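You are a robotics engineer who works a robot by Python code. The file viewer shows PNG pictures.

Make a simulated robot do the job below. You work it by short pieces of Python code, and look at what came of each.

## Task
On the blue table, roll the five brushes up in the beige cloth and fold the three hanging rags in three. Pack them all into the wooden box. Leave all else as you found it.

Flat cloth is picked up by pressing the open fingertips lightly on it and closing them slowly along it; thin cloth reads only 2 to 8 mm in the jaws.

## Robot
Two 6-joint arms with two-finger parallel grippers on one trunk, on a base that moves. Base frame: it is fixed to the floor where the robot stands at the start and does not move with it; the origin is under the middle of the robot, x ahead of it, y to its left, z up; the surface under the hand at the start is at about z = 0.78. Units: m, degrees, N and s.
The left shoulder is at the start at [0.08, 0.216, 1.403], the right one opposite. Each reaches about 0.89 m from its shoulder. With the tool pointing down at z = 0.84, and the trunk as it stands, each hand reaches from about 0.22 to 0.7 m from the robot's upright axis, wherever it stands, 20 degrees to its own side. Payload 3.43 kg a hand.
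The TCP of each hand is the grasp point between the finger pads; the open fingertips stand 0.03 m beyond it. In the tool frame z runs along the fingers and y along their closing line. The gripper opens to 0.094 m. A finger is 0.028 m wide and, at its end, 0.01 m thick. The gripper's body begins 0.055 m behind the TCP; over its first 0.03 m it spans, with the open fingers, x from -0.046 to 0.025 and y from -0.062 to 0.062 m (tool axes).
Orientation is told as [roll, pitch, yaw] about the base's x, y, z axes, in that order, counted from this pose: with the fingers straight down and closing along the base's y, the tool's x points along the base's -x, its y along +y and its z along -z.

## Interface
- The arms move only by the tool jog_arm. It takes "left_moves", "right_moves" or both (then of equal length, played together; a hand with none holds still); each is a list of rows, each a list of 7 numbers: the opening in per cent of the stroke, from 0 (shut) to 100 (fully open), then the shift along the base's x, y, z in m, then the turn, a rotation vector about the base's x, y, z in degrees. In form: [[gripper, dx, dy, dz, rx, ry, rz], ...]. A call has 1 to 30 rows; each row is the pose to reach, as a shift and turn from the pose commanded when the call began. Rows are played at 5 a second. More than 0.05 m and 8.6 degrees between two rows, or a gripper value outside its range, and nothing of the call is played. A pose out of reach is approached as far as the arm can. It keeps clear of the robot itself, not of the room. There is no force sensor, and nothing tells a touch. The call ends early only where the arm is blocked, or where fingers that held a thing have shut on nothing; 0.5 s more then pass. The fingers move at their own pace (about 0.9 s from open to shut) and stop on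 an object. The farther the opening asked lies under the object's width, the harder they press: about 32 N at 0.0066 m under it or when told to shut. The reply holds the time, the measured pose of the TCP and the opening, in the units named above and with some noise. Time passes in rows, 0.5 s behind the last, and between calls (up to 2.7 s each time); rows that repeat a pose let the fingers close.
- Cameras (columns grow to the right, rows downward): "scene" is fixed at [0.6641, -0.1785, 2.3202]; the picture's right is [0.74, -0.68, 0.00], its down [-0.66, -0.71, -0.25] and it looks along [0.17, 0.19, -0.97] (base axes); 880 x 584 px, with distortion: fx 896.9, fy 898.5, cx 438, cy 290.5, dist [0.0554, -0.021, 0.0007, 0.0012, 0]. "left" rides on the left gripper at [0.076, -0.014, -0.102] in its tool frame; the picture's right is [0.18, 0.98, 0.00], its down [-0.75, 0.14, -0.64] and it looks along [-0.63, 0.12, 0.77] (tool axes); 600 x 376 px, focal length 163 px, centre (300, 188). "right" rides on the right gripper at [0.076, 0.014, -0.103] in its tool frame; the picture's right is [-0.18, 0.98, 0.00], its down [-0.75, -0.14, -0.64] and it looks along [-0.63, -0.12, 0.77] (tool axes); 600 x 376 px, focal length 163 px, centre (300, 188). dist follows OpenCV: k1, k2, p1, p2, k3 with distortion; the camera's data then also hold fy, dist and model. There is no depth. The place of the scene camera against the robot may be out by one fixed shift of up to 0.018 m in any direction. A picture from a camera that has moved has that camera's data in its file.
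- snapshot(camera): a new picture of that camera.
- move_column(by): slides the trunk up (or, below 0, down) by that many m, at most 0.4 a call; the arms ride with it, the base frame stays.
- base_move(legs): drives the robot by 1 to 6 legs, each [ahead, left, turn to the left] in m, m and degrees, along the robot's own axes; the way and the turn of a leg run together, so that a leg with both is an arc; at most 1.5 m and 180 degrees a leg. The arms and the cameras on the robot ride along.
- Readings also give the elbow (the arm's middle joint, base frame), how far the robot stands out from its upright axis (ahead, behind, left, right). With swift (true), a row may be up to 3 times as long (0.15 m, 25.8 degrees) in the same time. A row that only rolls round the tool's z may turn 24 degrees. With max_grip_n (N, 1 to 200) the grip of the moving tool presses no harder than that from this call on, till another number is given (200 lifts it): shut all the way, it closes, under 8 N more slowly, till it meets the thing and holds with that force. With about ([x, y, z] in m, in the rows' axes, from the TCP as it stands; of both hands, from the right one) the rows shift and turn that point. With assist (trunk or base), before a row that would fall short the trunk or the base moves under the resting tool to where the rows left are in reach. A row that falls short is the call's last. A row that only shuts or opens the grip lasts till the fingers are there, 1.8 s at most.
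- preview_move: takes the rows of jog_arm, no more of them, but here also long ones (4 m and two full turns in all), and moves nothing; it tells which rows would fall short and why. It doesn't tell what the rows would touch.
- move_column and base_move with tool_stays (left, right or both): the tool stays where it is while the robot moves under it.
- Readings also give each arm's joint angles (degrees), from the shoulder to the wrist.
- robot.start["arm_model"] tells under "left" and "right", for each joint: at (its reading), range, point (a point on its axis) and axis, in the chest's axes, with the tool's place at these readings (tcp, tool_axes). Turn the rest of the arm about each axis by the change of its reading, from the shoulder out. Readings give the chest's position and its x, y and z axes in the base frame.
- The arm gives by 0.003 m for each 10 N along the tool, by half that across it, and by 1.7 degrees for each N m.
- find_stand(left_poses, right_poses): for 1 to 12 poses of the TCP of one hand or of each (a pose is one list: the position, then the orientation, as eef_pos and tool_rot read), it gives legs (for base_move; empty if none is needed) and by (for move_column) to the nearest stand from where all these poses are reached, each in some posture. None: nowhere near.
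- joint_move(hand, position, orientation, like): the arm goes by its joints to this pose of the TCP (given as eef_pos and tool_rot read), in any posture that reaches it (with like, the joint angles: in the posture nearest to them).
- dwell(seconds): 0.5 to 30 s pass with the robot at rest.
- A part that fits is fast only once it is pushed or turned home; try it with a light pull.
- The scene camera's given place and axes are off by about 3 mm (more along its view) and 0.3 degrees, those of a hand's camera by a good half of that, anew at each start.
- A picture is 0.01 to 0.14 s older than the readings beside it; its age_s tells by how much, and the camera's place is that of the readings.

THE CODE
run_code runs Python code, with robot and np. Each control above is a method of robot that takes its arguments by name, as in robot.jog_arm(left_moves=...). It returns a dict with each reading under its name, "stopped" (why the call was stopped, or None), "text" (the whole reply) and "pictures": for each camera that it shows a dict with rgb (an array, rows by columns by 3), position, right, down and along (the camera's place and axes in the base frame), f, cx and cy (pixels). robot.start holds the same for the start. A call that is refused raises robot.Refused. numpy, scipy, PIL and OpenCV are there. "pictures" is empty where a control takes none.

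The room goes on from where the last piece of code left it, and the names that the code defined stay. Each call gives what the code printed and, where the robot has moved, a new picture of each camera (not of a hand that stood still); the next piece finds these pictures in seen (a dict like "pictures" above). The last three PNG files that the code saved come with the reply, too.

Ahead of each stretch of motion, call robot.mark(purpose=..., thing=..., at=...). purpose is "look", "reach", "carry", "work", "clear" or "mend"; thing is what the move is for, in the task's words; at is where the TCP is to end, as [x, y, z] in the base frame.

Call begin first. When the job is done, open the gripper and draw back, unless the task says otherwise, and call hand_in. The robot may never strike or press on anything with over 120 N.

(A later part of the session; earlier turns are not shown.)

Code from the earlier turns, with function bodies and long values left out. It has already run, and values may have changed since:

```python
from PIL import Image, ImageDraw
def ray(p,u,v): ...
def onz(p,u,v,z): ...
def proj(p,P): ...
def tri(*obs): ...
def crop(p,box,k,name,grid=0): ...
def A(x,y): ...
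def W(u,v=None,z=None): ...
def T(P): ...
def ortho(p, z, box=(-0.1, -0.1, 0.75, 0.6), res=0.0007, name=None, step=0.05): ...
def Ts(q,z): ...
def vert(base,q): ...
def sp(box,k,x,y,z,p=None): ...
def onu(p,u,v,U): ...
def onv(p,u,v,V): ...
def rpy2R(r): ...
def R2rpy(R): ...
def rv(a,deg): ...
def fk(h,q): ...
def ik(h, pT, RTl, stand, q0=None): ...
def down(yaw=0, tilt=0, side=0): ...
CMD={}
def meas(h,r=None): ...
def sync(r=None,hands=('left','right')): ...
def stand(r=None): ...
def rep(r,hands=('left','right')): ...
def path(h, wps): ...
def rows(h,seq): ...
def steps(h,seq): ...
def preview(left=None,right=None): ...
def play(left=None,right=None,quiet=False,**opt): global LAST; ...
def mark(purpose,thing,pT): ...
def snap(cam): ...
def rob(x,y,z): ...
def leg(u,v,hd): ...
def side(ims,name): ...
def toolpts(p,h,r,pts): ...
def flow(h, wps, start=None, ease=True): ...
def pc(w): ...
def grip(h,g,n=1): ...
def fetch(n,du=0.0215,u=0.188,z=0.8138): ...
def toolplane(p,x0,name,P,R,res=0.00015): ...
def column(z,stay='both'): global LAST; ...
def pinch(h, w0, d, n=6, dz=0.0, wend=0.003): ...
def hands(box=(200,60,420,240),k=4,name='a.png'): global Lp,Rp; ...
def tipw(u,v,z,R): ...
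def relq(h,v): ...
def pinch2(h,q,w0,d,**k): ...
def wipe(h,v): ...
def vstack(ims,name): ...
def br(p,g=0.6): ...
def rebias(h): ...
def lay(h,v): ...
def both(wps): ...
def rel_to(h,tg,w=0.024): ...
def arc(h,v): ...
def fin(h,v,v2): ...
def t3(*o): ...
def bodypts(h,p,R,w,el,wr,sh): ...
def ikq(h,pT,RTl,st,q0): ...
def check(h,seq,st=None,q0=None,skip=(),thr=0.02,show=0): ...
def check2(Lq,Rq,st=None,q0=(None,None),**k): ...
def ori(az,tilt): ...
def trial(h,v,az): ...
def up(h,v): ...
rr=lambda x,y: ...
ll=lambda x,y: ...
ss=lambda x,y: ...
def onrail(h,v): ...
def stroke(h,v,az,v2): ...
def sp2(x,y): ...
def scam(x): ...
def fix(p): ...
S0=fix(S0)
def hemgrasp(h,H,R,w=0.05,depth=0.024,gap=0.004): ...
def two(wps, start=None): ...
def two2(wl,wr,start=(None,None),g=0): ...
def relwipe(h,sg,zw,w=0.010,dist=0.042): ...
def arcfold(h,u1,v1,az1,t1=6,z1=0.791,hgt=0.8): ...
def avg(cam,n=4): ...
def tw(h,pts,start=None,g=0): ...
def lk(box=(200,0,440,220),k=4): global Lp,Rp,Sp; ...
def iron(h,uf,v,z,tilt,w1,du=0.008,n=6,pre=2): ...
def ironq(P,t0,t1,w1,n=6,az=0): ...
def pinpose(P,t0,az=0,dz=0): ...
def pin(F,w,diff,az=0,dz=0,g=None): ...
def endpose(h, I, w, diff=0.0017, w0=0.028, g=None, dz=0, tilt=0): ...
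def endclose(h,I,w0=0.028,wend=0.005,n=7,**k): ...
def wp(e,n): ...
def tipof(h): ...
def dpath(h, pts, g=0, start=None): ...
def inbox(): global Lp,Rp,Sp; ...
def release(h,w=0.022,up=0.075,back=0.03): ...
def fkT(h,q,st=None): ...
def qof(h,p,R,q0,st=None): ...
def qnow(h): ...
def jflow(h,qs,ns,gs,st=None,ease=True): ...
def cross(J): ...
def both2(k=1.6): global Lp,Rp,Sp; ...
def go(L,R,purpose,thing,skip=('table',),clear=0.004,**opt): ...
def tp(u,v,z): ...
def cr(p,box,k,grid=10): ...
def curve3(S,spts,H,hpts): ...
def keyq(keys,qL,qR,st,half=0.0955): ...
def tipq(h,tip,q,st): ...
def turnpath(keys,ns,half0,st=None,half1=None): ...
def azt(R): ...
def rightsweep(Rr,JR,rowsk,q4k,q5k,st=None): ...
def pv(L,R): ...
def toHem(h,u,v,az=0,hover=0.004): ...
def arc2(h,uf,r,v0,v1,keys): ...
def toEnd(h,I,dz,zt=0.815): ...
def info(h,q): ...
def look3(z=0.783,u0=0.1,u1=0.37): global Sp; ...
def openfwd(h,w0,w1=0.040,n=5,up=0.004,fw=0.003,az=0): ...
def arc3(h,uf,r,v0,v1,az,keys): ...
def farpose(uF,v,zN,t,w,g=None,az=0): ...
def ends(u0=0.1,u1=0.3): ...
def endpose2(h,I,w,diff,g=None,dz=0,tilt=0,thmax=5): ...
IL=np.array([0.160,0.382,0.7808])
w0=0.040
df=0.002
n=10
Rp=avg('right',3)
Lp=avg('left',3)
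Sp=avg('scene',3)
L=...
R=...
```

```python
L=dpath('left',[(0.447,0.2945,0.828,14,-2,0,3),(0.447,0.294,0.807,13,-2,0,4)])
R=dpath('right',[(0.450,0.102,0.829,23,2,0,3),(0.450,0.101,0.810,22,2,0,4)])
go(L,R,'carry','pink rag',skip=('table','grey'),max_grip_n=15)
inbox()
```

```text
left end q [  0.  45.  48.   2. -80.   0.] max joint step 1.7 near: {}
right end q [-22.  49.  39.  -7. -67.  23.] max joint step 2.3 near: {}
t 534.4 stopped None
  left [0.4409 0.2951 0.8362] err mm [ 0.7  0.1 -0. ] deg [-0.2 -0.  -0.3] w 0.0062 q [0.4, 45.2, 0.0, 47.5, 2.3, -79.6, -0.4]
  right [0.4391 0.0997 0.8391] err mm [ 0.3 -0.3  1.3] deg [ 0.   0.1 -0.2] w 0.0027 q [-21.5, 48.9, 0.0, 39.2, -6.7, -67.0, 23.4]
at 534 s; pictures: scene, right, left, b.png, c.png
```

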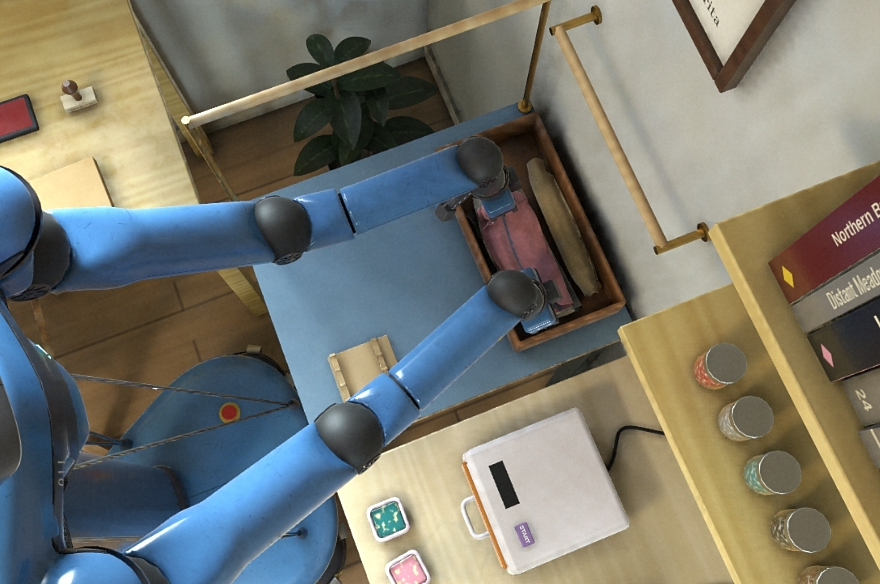

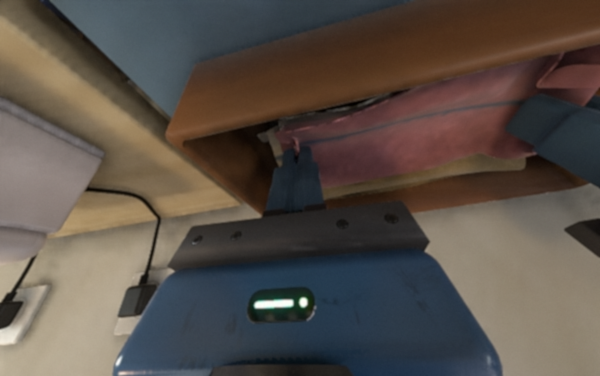

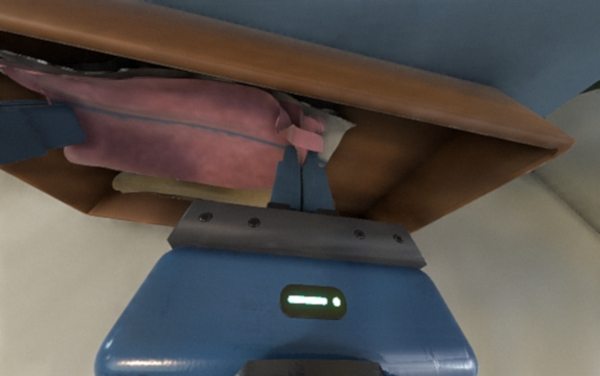

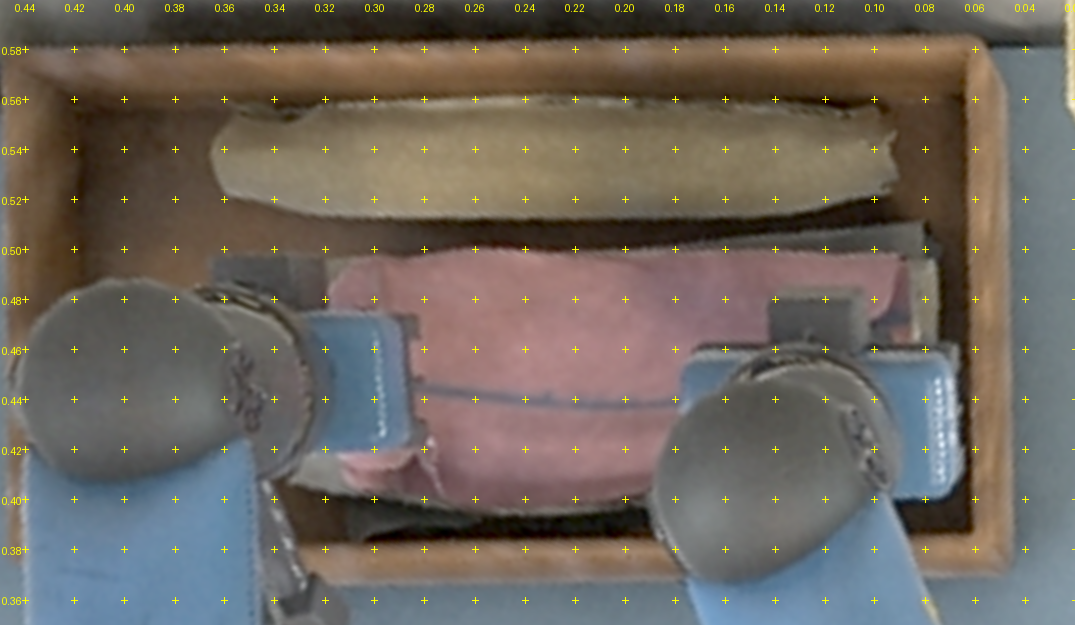

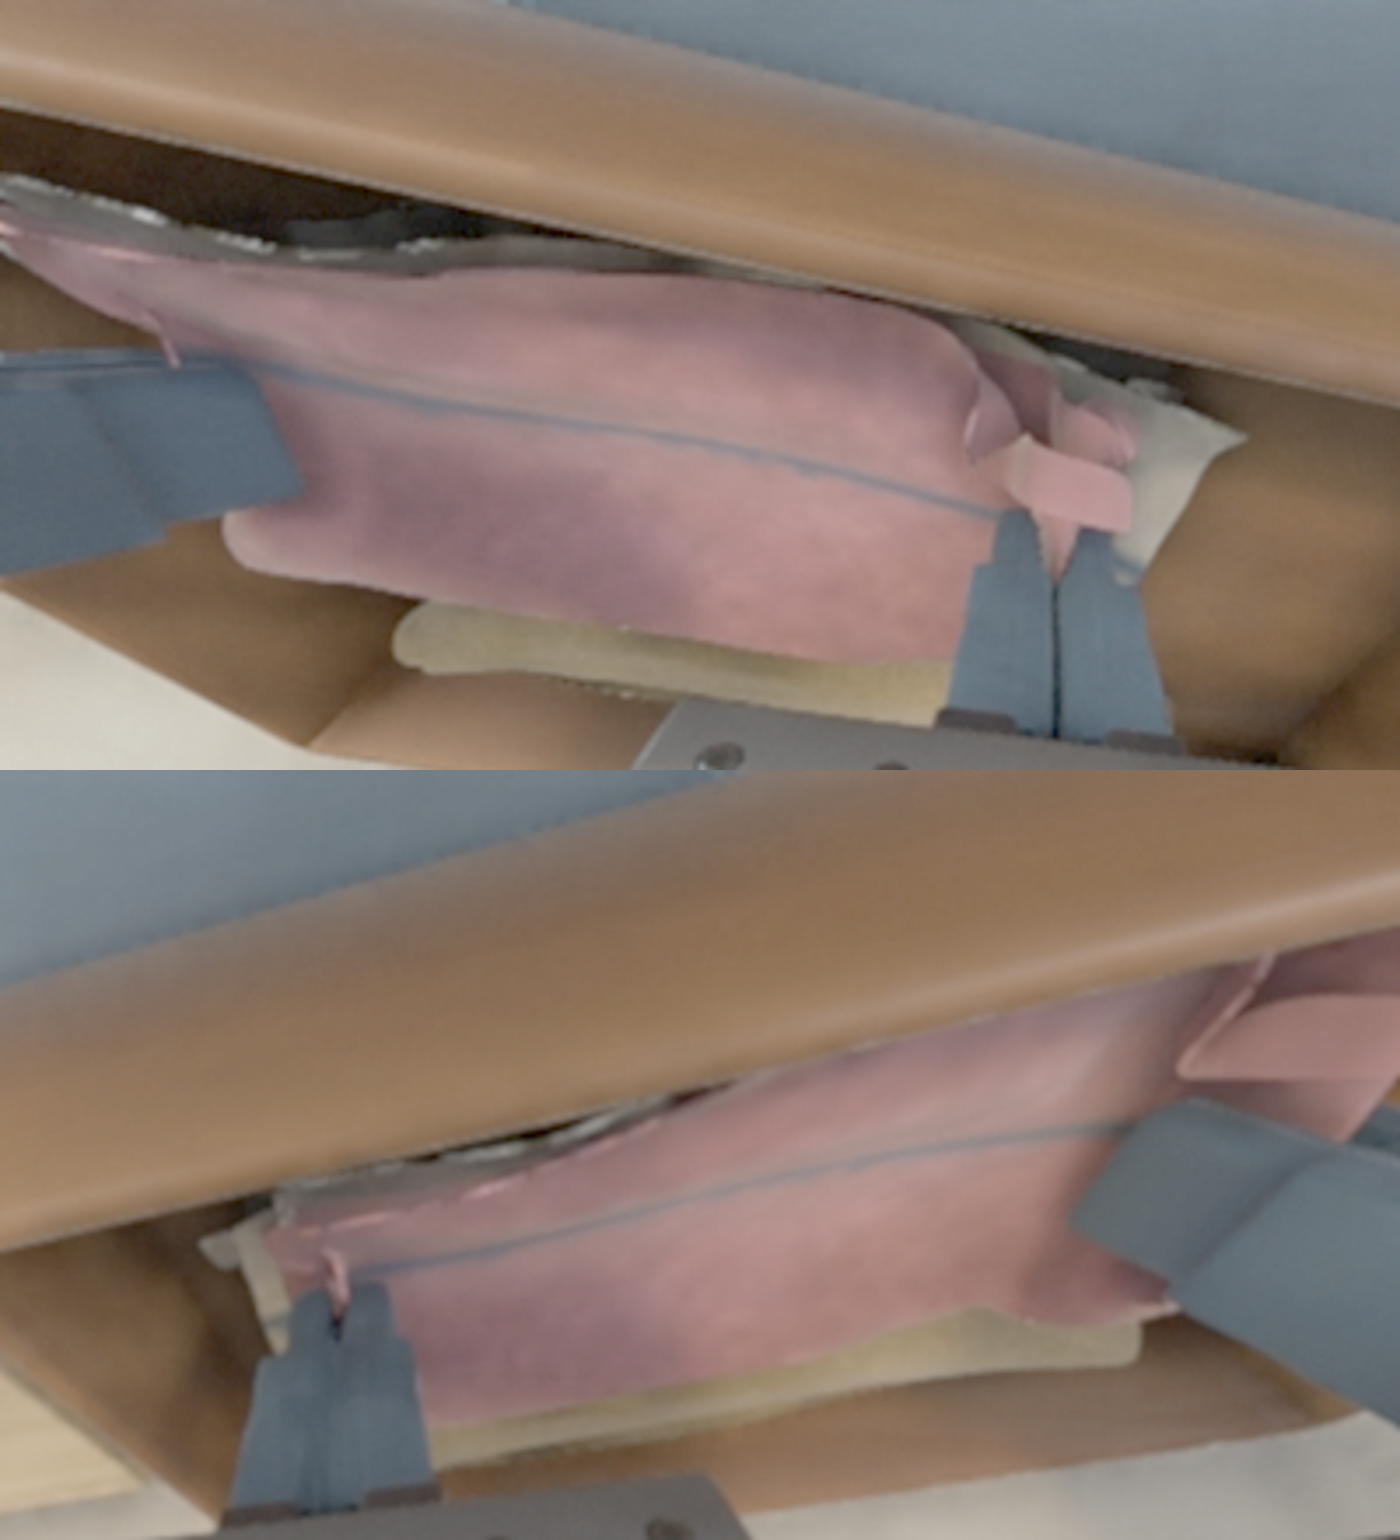

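```python
p,Rm=CMD['left']; y=np.array([0,1.,0])
L=[(p+y*0.001+[0,0,0.001],Rm,pc(0.014)),(p+y*0.005+[0,0,0.002],Rm,pc(0.024)),(p+y*0.010+[0,0,0.003],Rm,pc(0.034)),(p+y*0.015+[0,0,0.004],Rm,pc(0.042)),(p+y*0.018+[0,0,0.005],Rm,pc(0.042))]
R=release('right',w=0.022)[:5]
go(L,R,'clear','pink rag',skip=('table','grey'),max_grip_n=200)
inbox()
```

```text
left end q [  2.  45.  48.   2. -81.  -2.] max joint step 0.5 near: {}
right end q [-21.  47.  45.  -6. -70.  22.] max joint step 2.7 near: {'boxR': (0.011, 'finger', 4)}
t 535.8 stopped None
  left [0.4402 0.3131 0.8412] err mm [-0.1  0.  -0. ] deg [-0.2 -0.1 -0.3] w 0.0417 q [2.1, 45.0, 0.0, 48.7, 2.7, -80.7, -2.1]
  right [0.4367 0.0896 0.8497] err mm [-0.4 -0.2  0.9] deg [ 0.   0.1 -0.2] w 0.0222 q [-20.7, 46.8, 0.0, 45.2, -6.2, -70.9, 22.0]
at 536 s; pictures: scene, right, left, b.png, c.png
```

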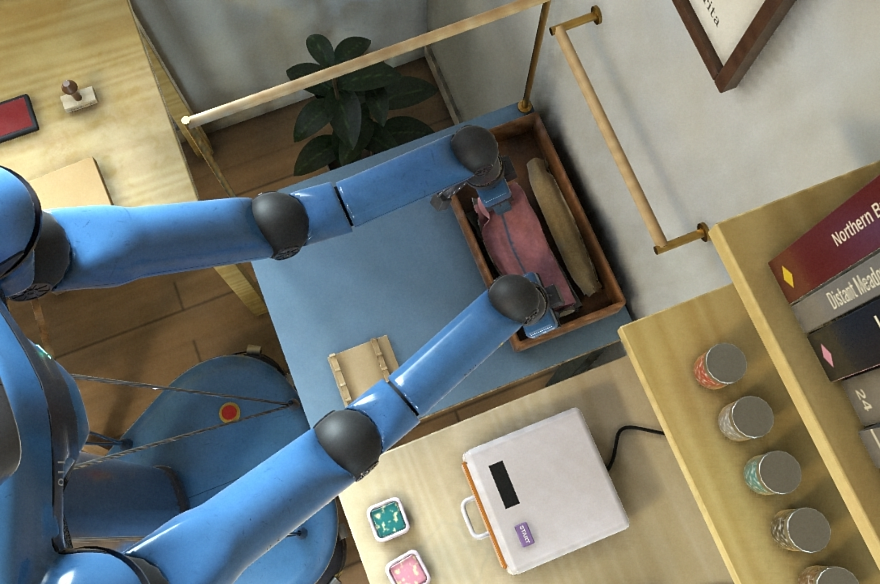

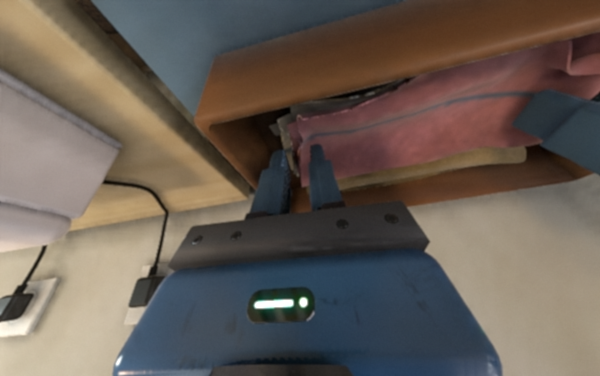

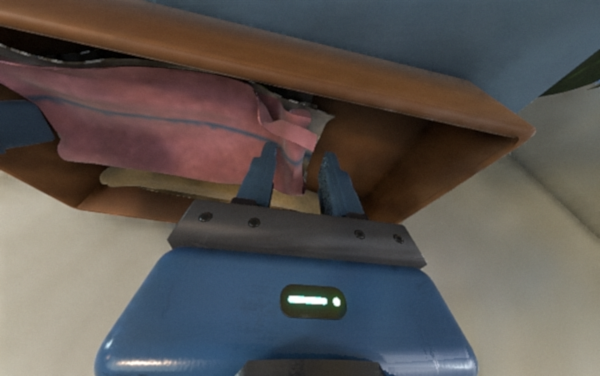

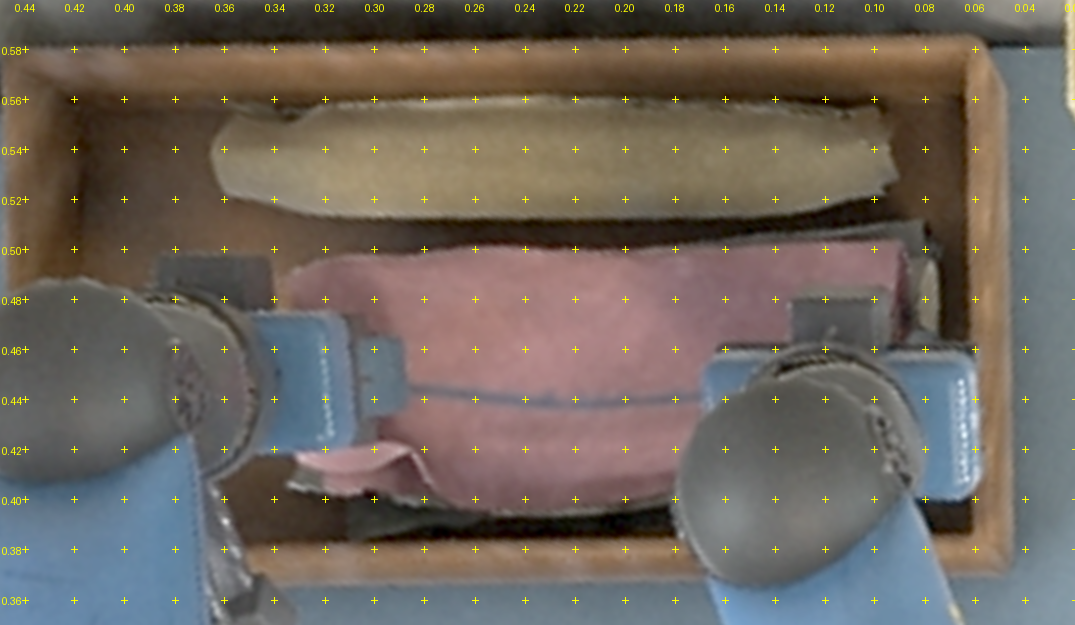

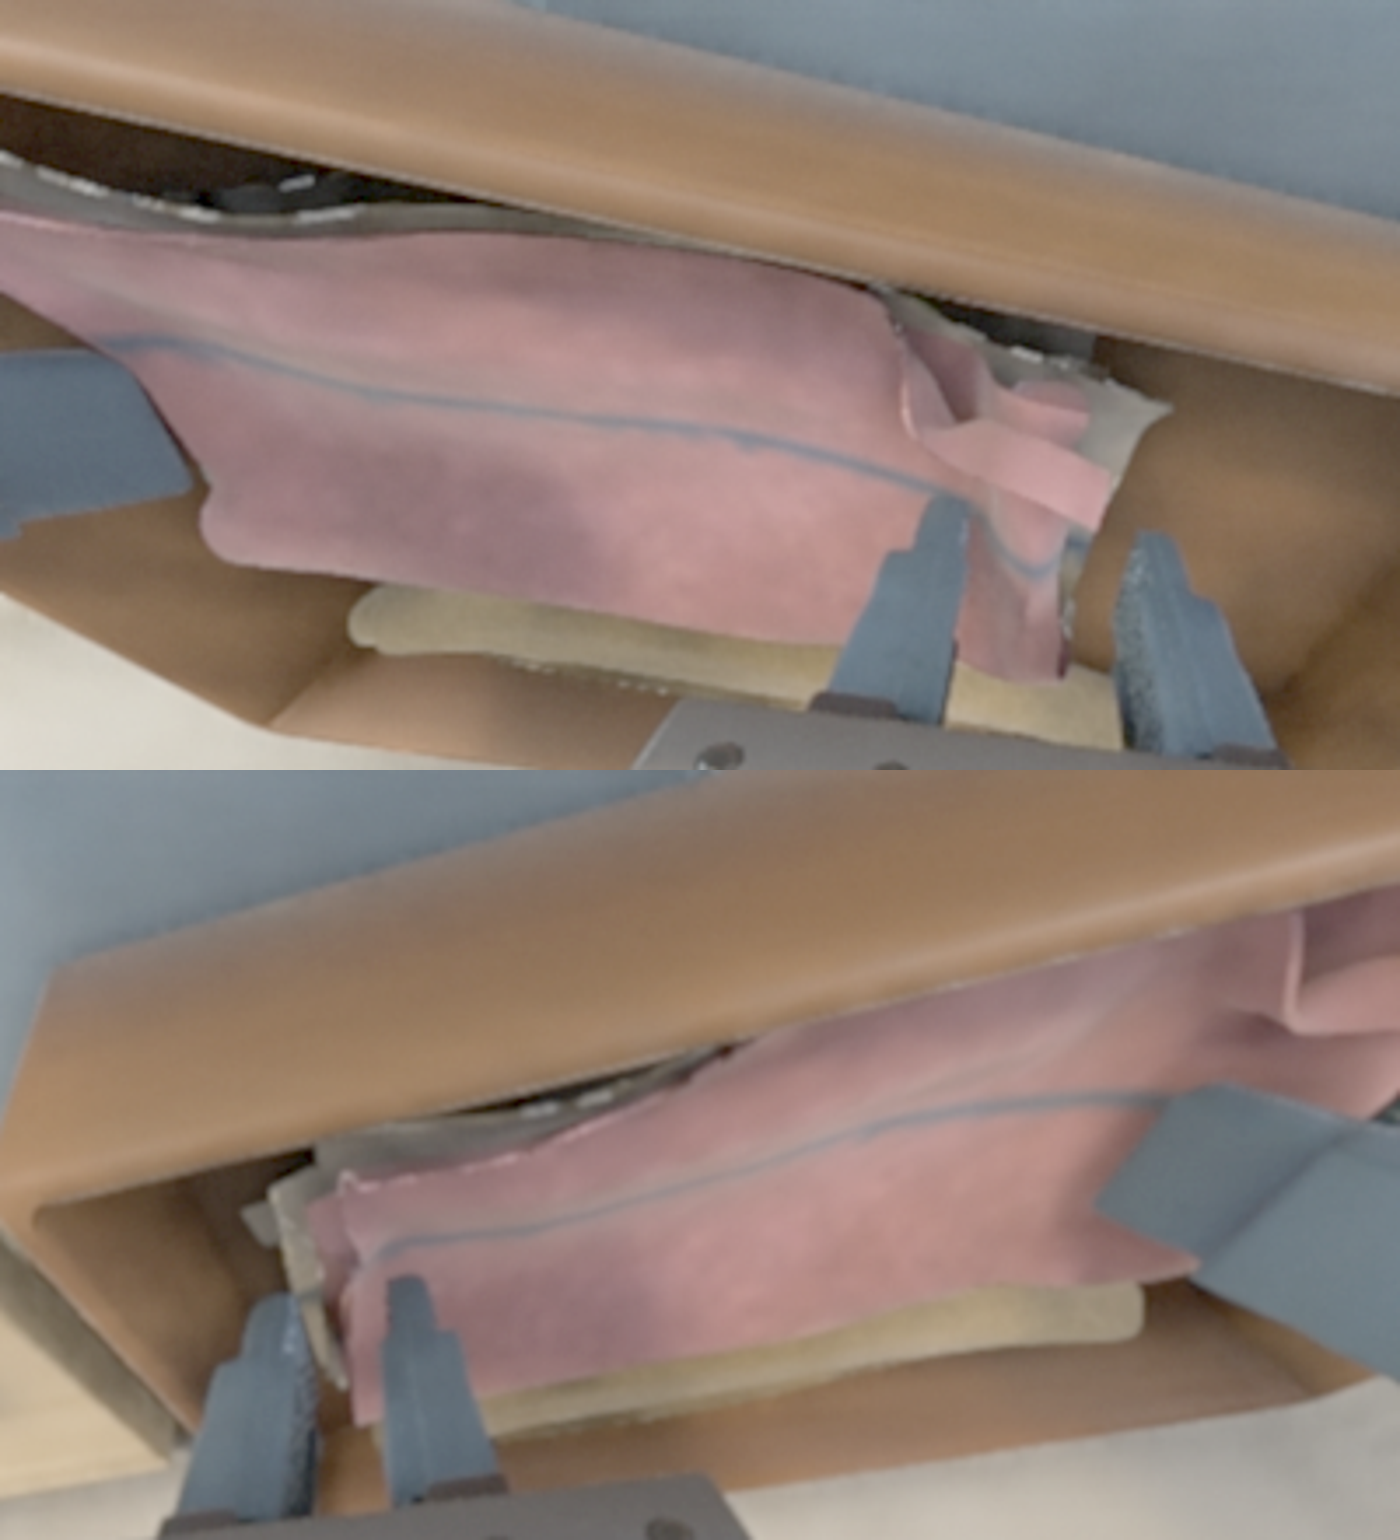

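```python
p,Rm=CMD['left']
L=flow('left',[(p+[-0.003,0.012,-0.003],Rm,pc(0.040),3),(p+[-0.006,0.030,-0.0045],Rm,pc(0.034),4),(p+[-0.007,0.040,0.000],Rm,pc(0.032),2)])
p,Rm=CMD['right']
R=flow('right',[(p+[-0.012,0,0.030],Rm,pc(0.026),4),(p+[-0.035,0,0.070],Rm,pc(0.04),5)])
go(L,R,'clear','pink rag',skip=('table','grey'),max_grip_n=200)
inbox()
```

```text
left end q [  6.  44.  50.   3. -82.  -5.] max joint step 0.6 near: {}
right end q [-22.  41.  69.  -6. -88.  21.] max joint step 3.3 near: {'boxR': (0.012, 'finger', 1)}
t 538.1 stopped None
  left [0.4331 0.353  0.8409] err mm [-0.1  0.  -0.3] deg [-0.3 -0.  -0.3] w 0.0328 q [6.0, 44.0, 0.0, 50.7, 3.6, -81.9, -5.9]
  right [0.4019 0.0905 0.9189] err mm [-0.1  0.6  0.1] deg [-0.3  0.2 -0.1] w 0.0402 q [-22.1, 40.9, 0.0, 68.9, -6.6, -88.8, 21.3]
at 538 s; pictures: scene, right, left, b.png, c.png
```

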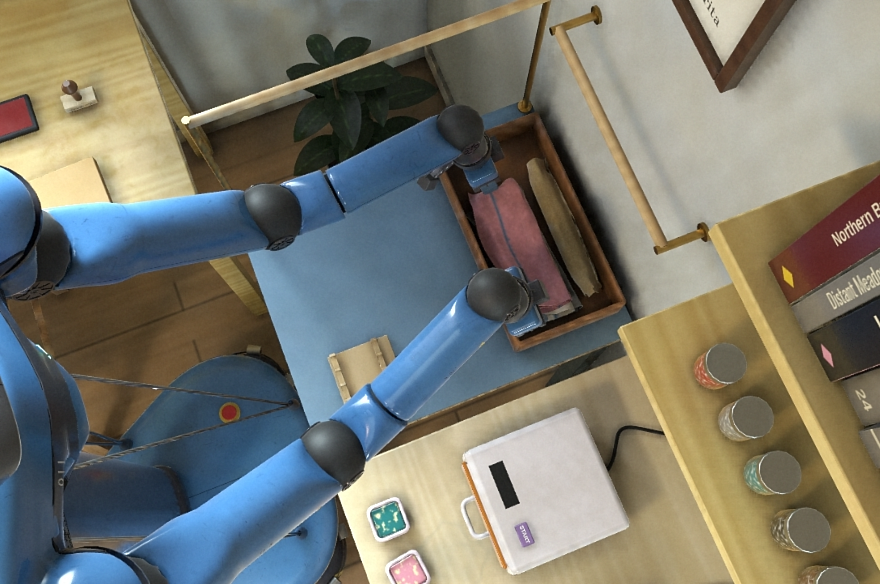

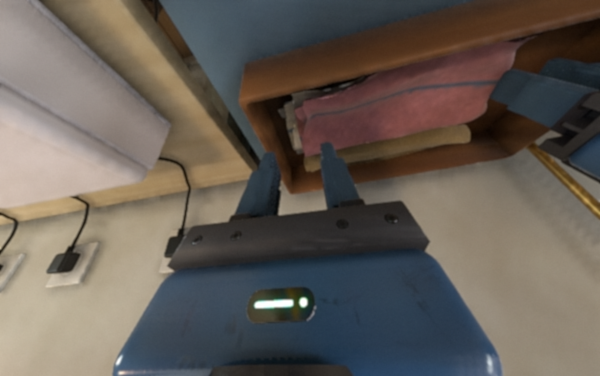

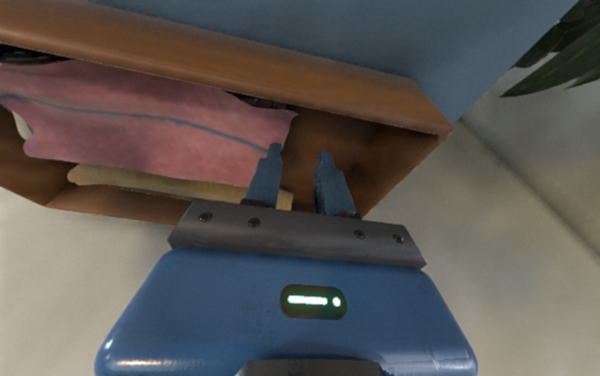

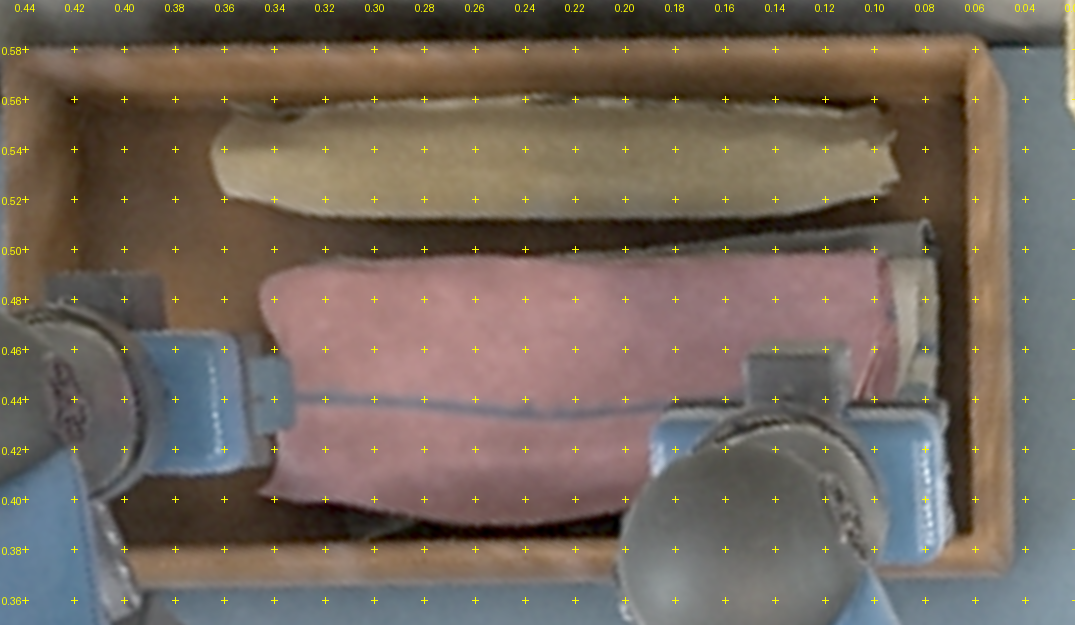

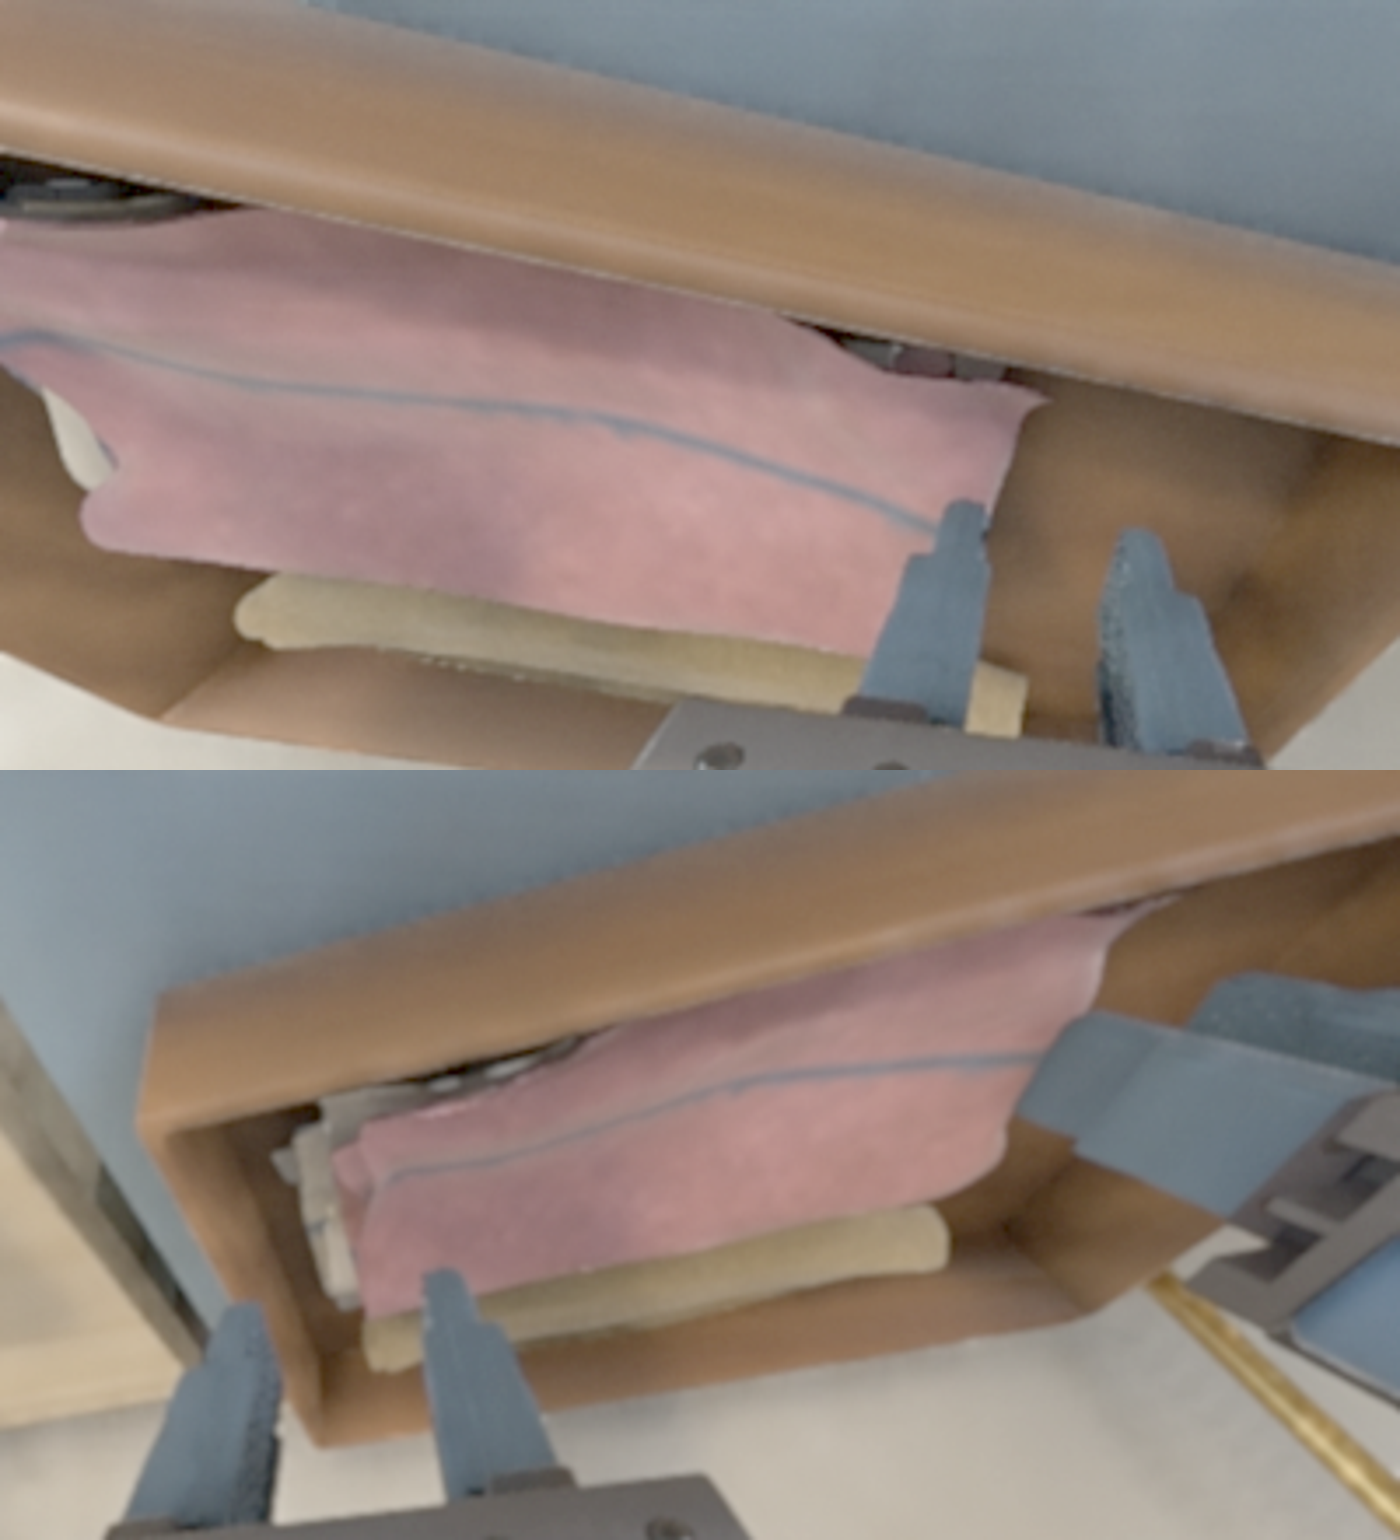

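```python
tl=tipof('left'); tr=tipof('right')
L=flow('left',[(tipw(tl[0]-0.006,tl[1]+0.003,0.850,down(0,14,-1)),down(0,14,-1),pc(0.036),3),(tipw(0.395,0.345,0.895,down(0,18)),down(0,18),75,4),(tipw(0.27,0.33,0.93,down(0,27)),down(0,27),100,7)])
R=flow('right',[(tipw(0.37,0.088,0.91,down(0,23,1)),down(0,23,1),75,6),(tipw(0.27,0.08,0.93,down(0,27)),down(0,27),100,8)])
check2(L,R,skip=('table','grey'))
go(L,R,'clear','pink rag',skip=('table','grey'),max_grip_n=200)
Sp=avg('scene',6)
ortho(br(Sp),0.80,box=(0.35,0.02,0.6,0.45),res=0.0003,step=0.02,name='b.png')
vstack([Image.fromarray(S0['rgb']).resize((1320,876),Image.BICUBIC),Image.fromarray(Sp['rgb']).resize((1320,876),Image.BICUBIC)],'a.png')
```

```text
left end q [   5.   13.  121.    2. -108.   -3.] max joint step 6.7 near: {}
right end q [ -30.   21.  110.  -13. -106.   23.] max joint step 4.1 near: {}
arms apart min 0.126 row 14
left end q [   5.   13.  121.    2. -108.   -3.] max joint step 6.7 near: {}
right end q [ -30.   21.  110.  -13. -106.   23.] max joint step 4.1 near: {}
t 541.2 stopped None
  left [0.2557 0.3294 0.9571] err mm [-0.7 -0.6  0.4] deg [ 0.1  0.1 -0.3] w 0.0917 q [4.5, 13.4, 0.0, 121.2, 2.1, -107.8, -3.5]
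  right [0.2551 0.0798 0.9571] err mm [-1.3 -0.2  0.4] deg [-0.1  0.2  0.1] w 0.094 q [-29.6, 20.7, 0.0, 110.0, -13.4, -106.6, 22.8]
at 541 s; pictures: scene, right, left, b.png, a.png
```

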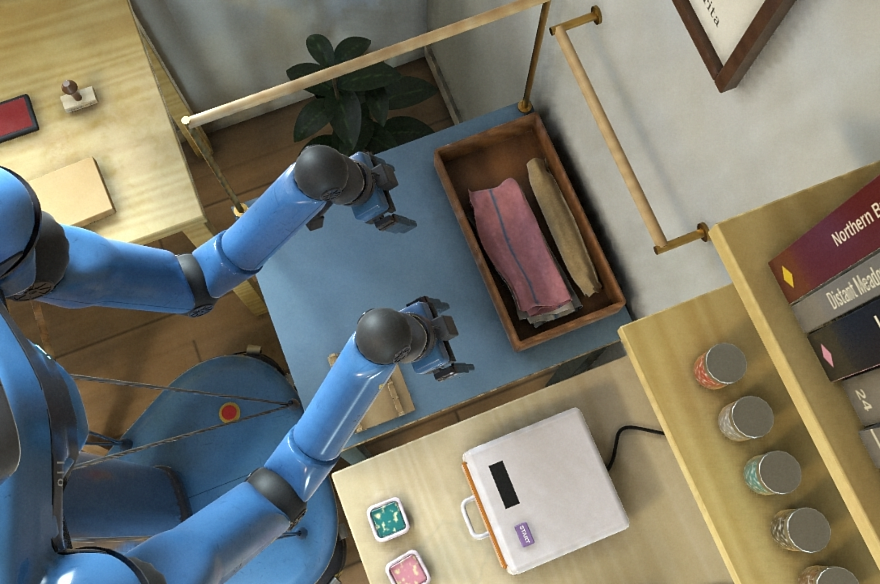

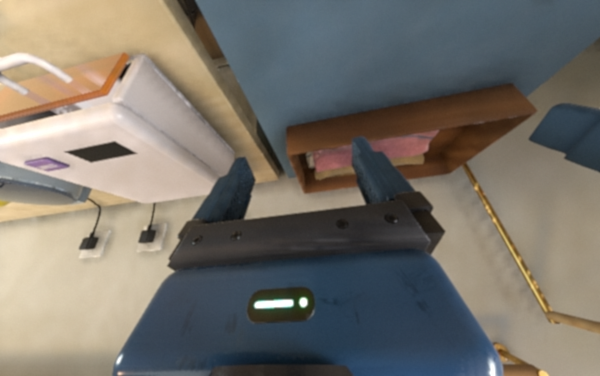

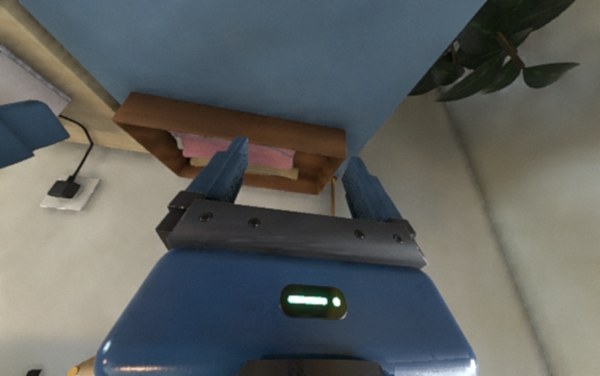

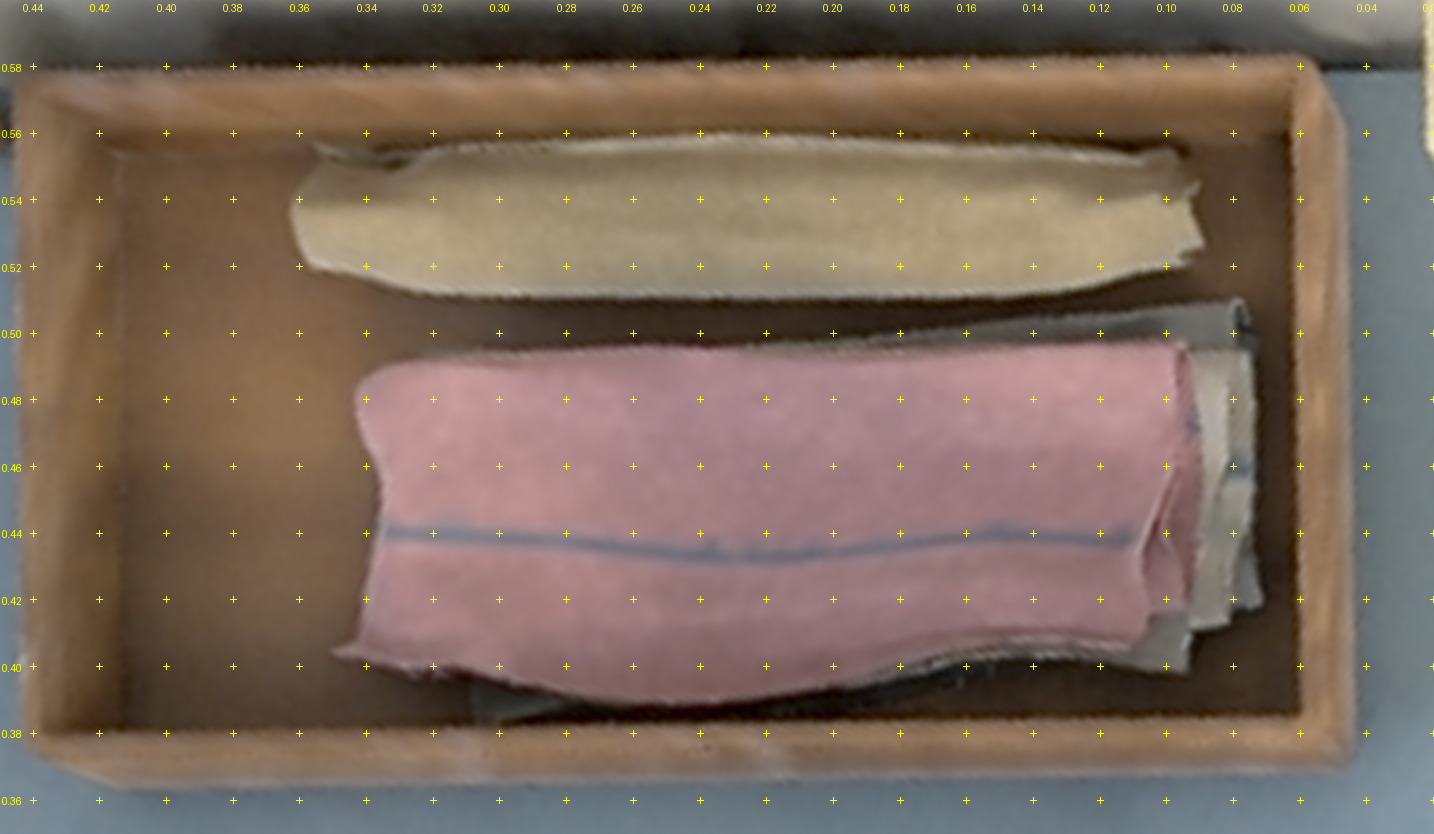

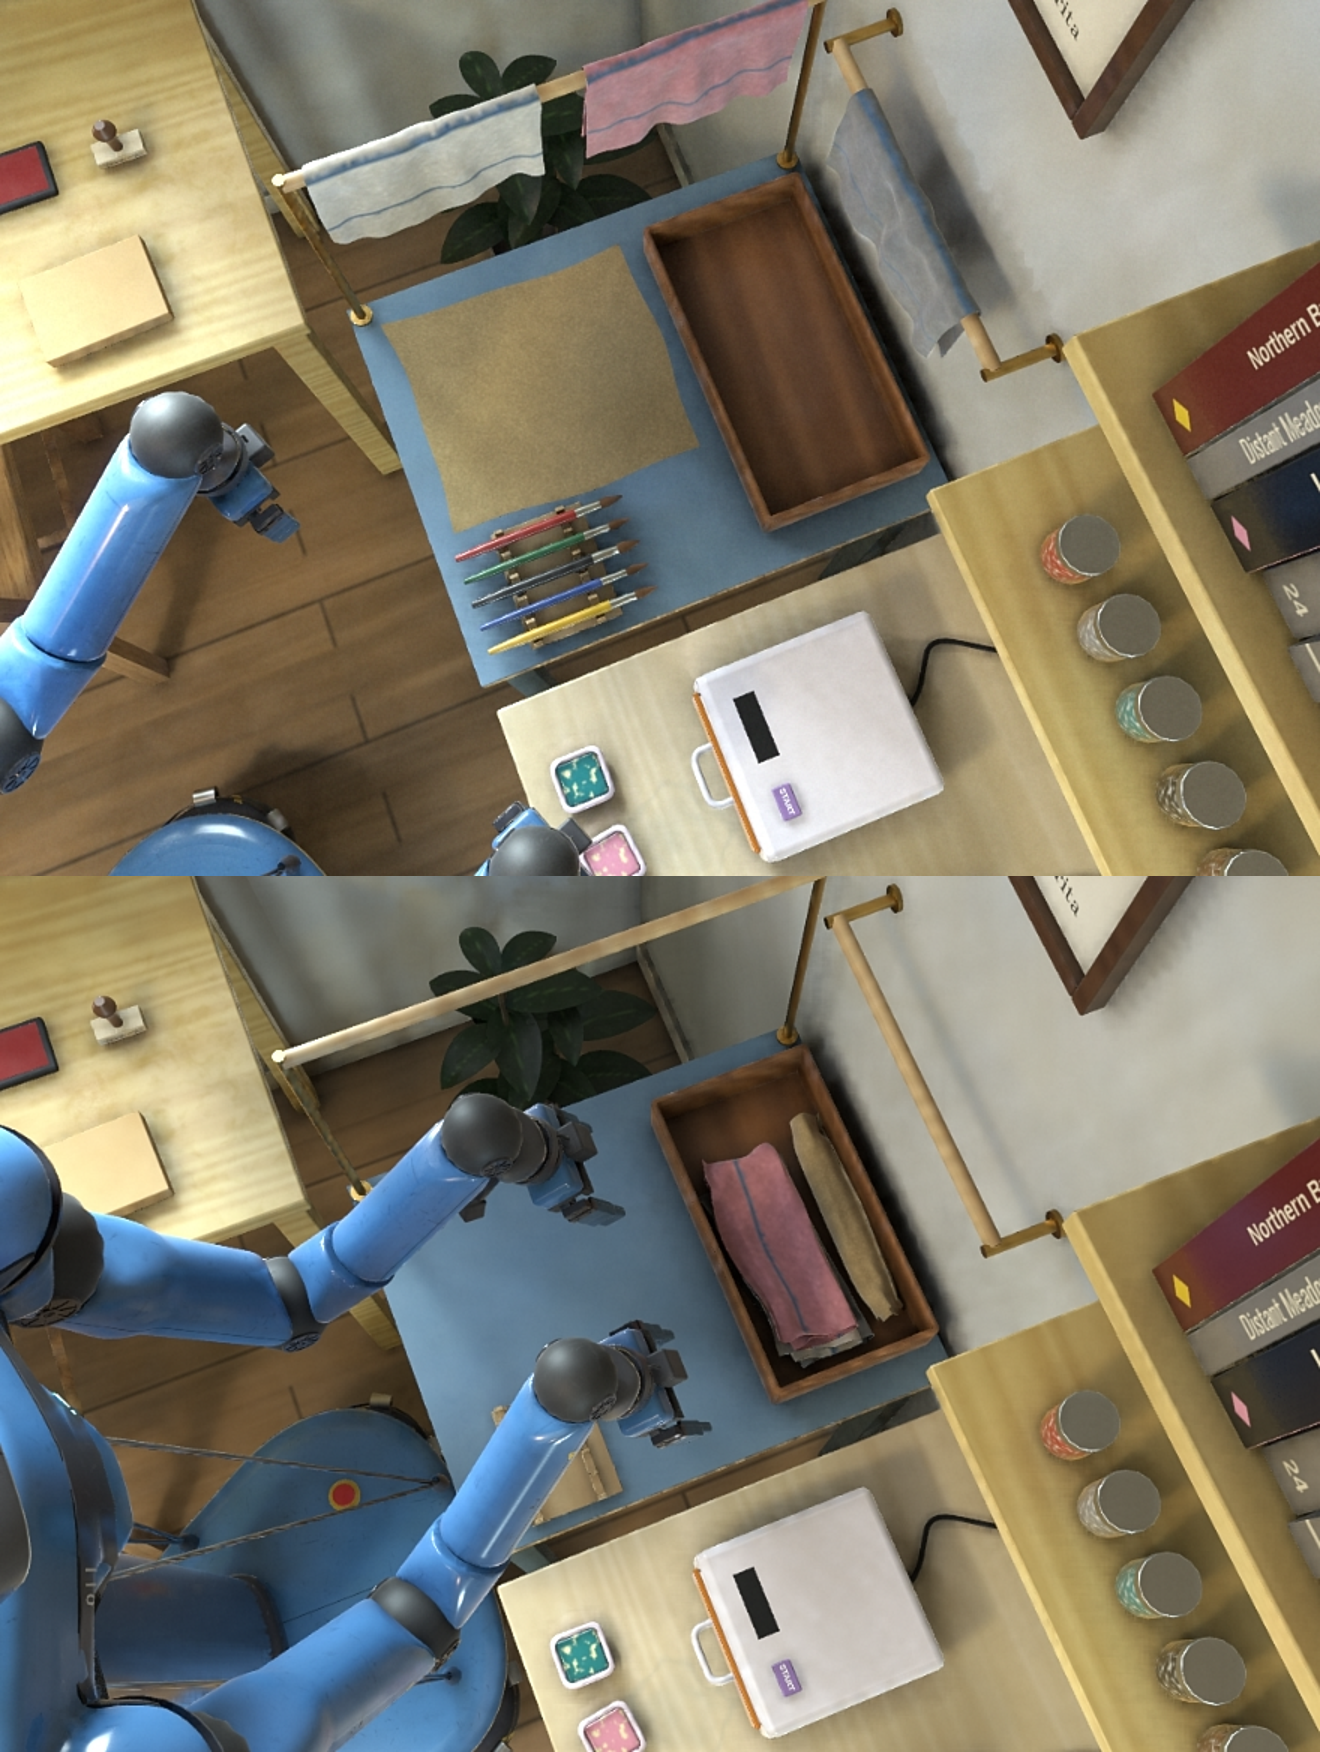

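Request:
hand_in()

```text
Handed in.
```

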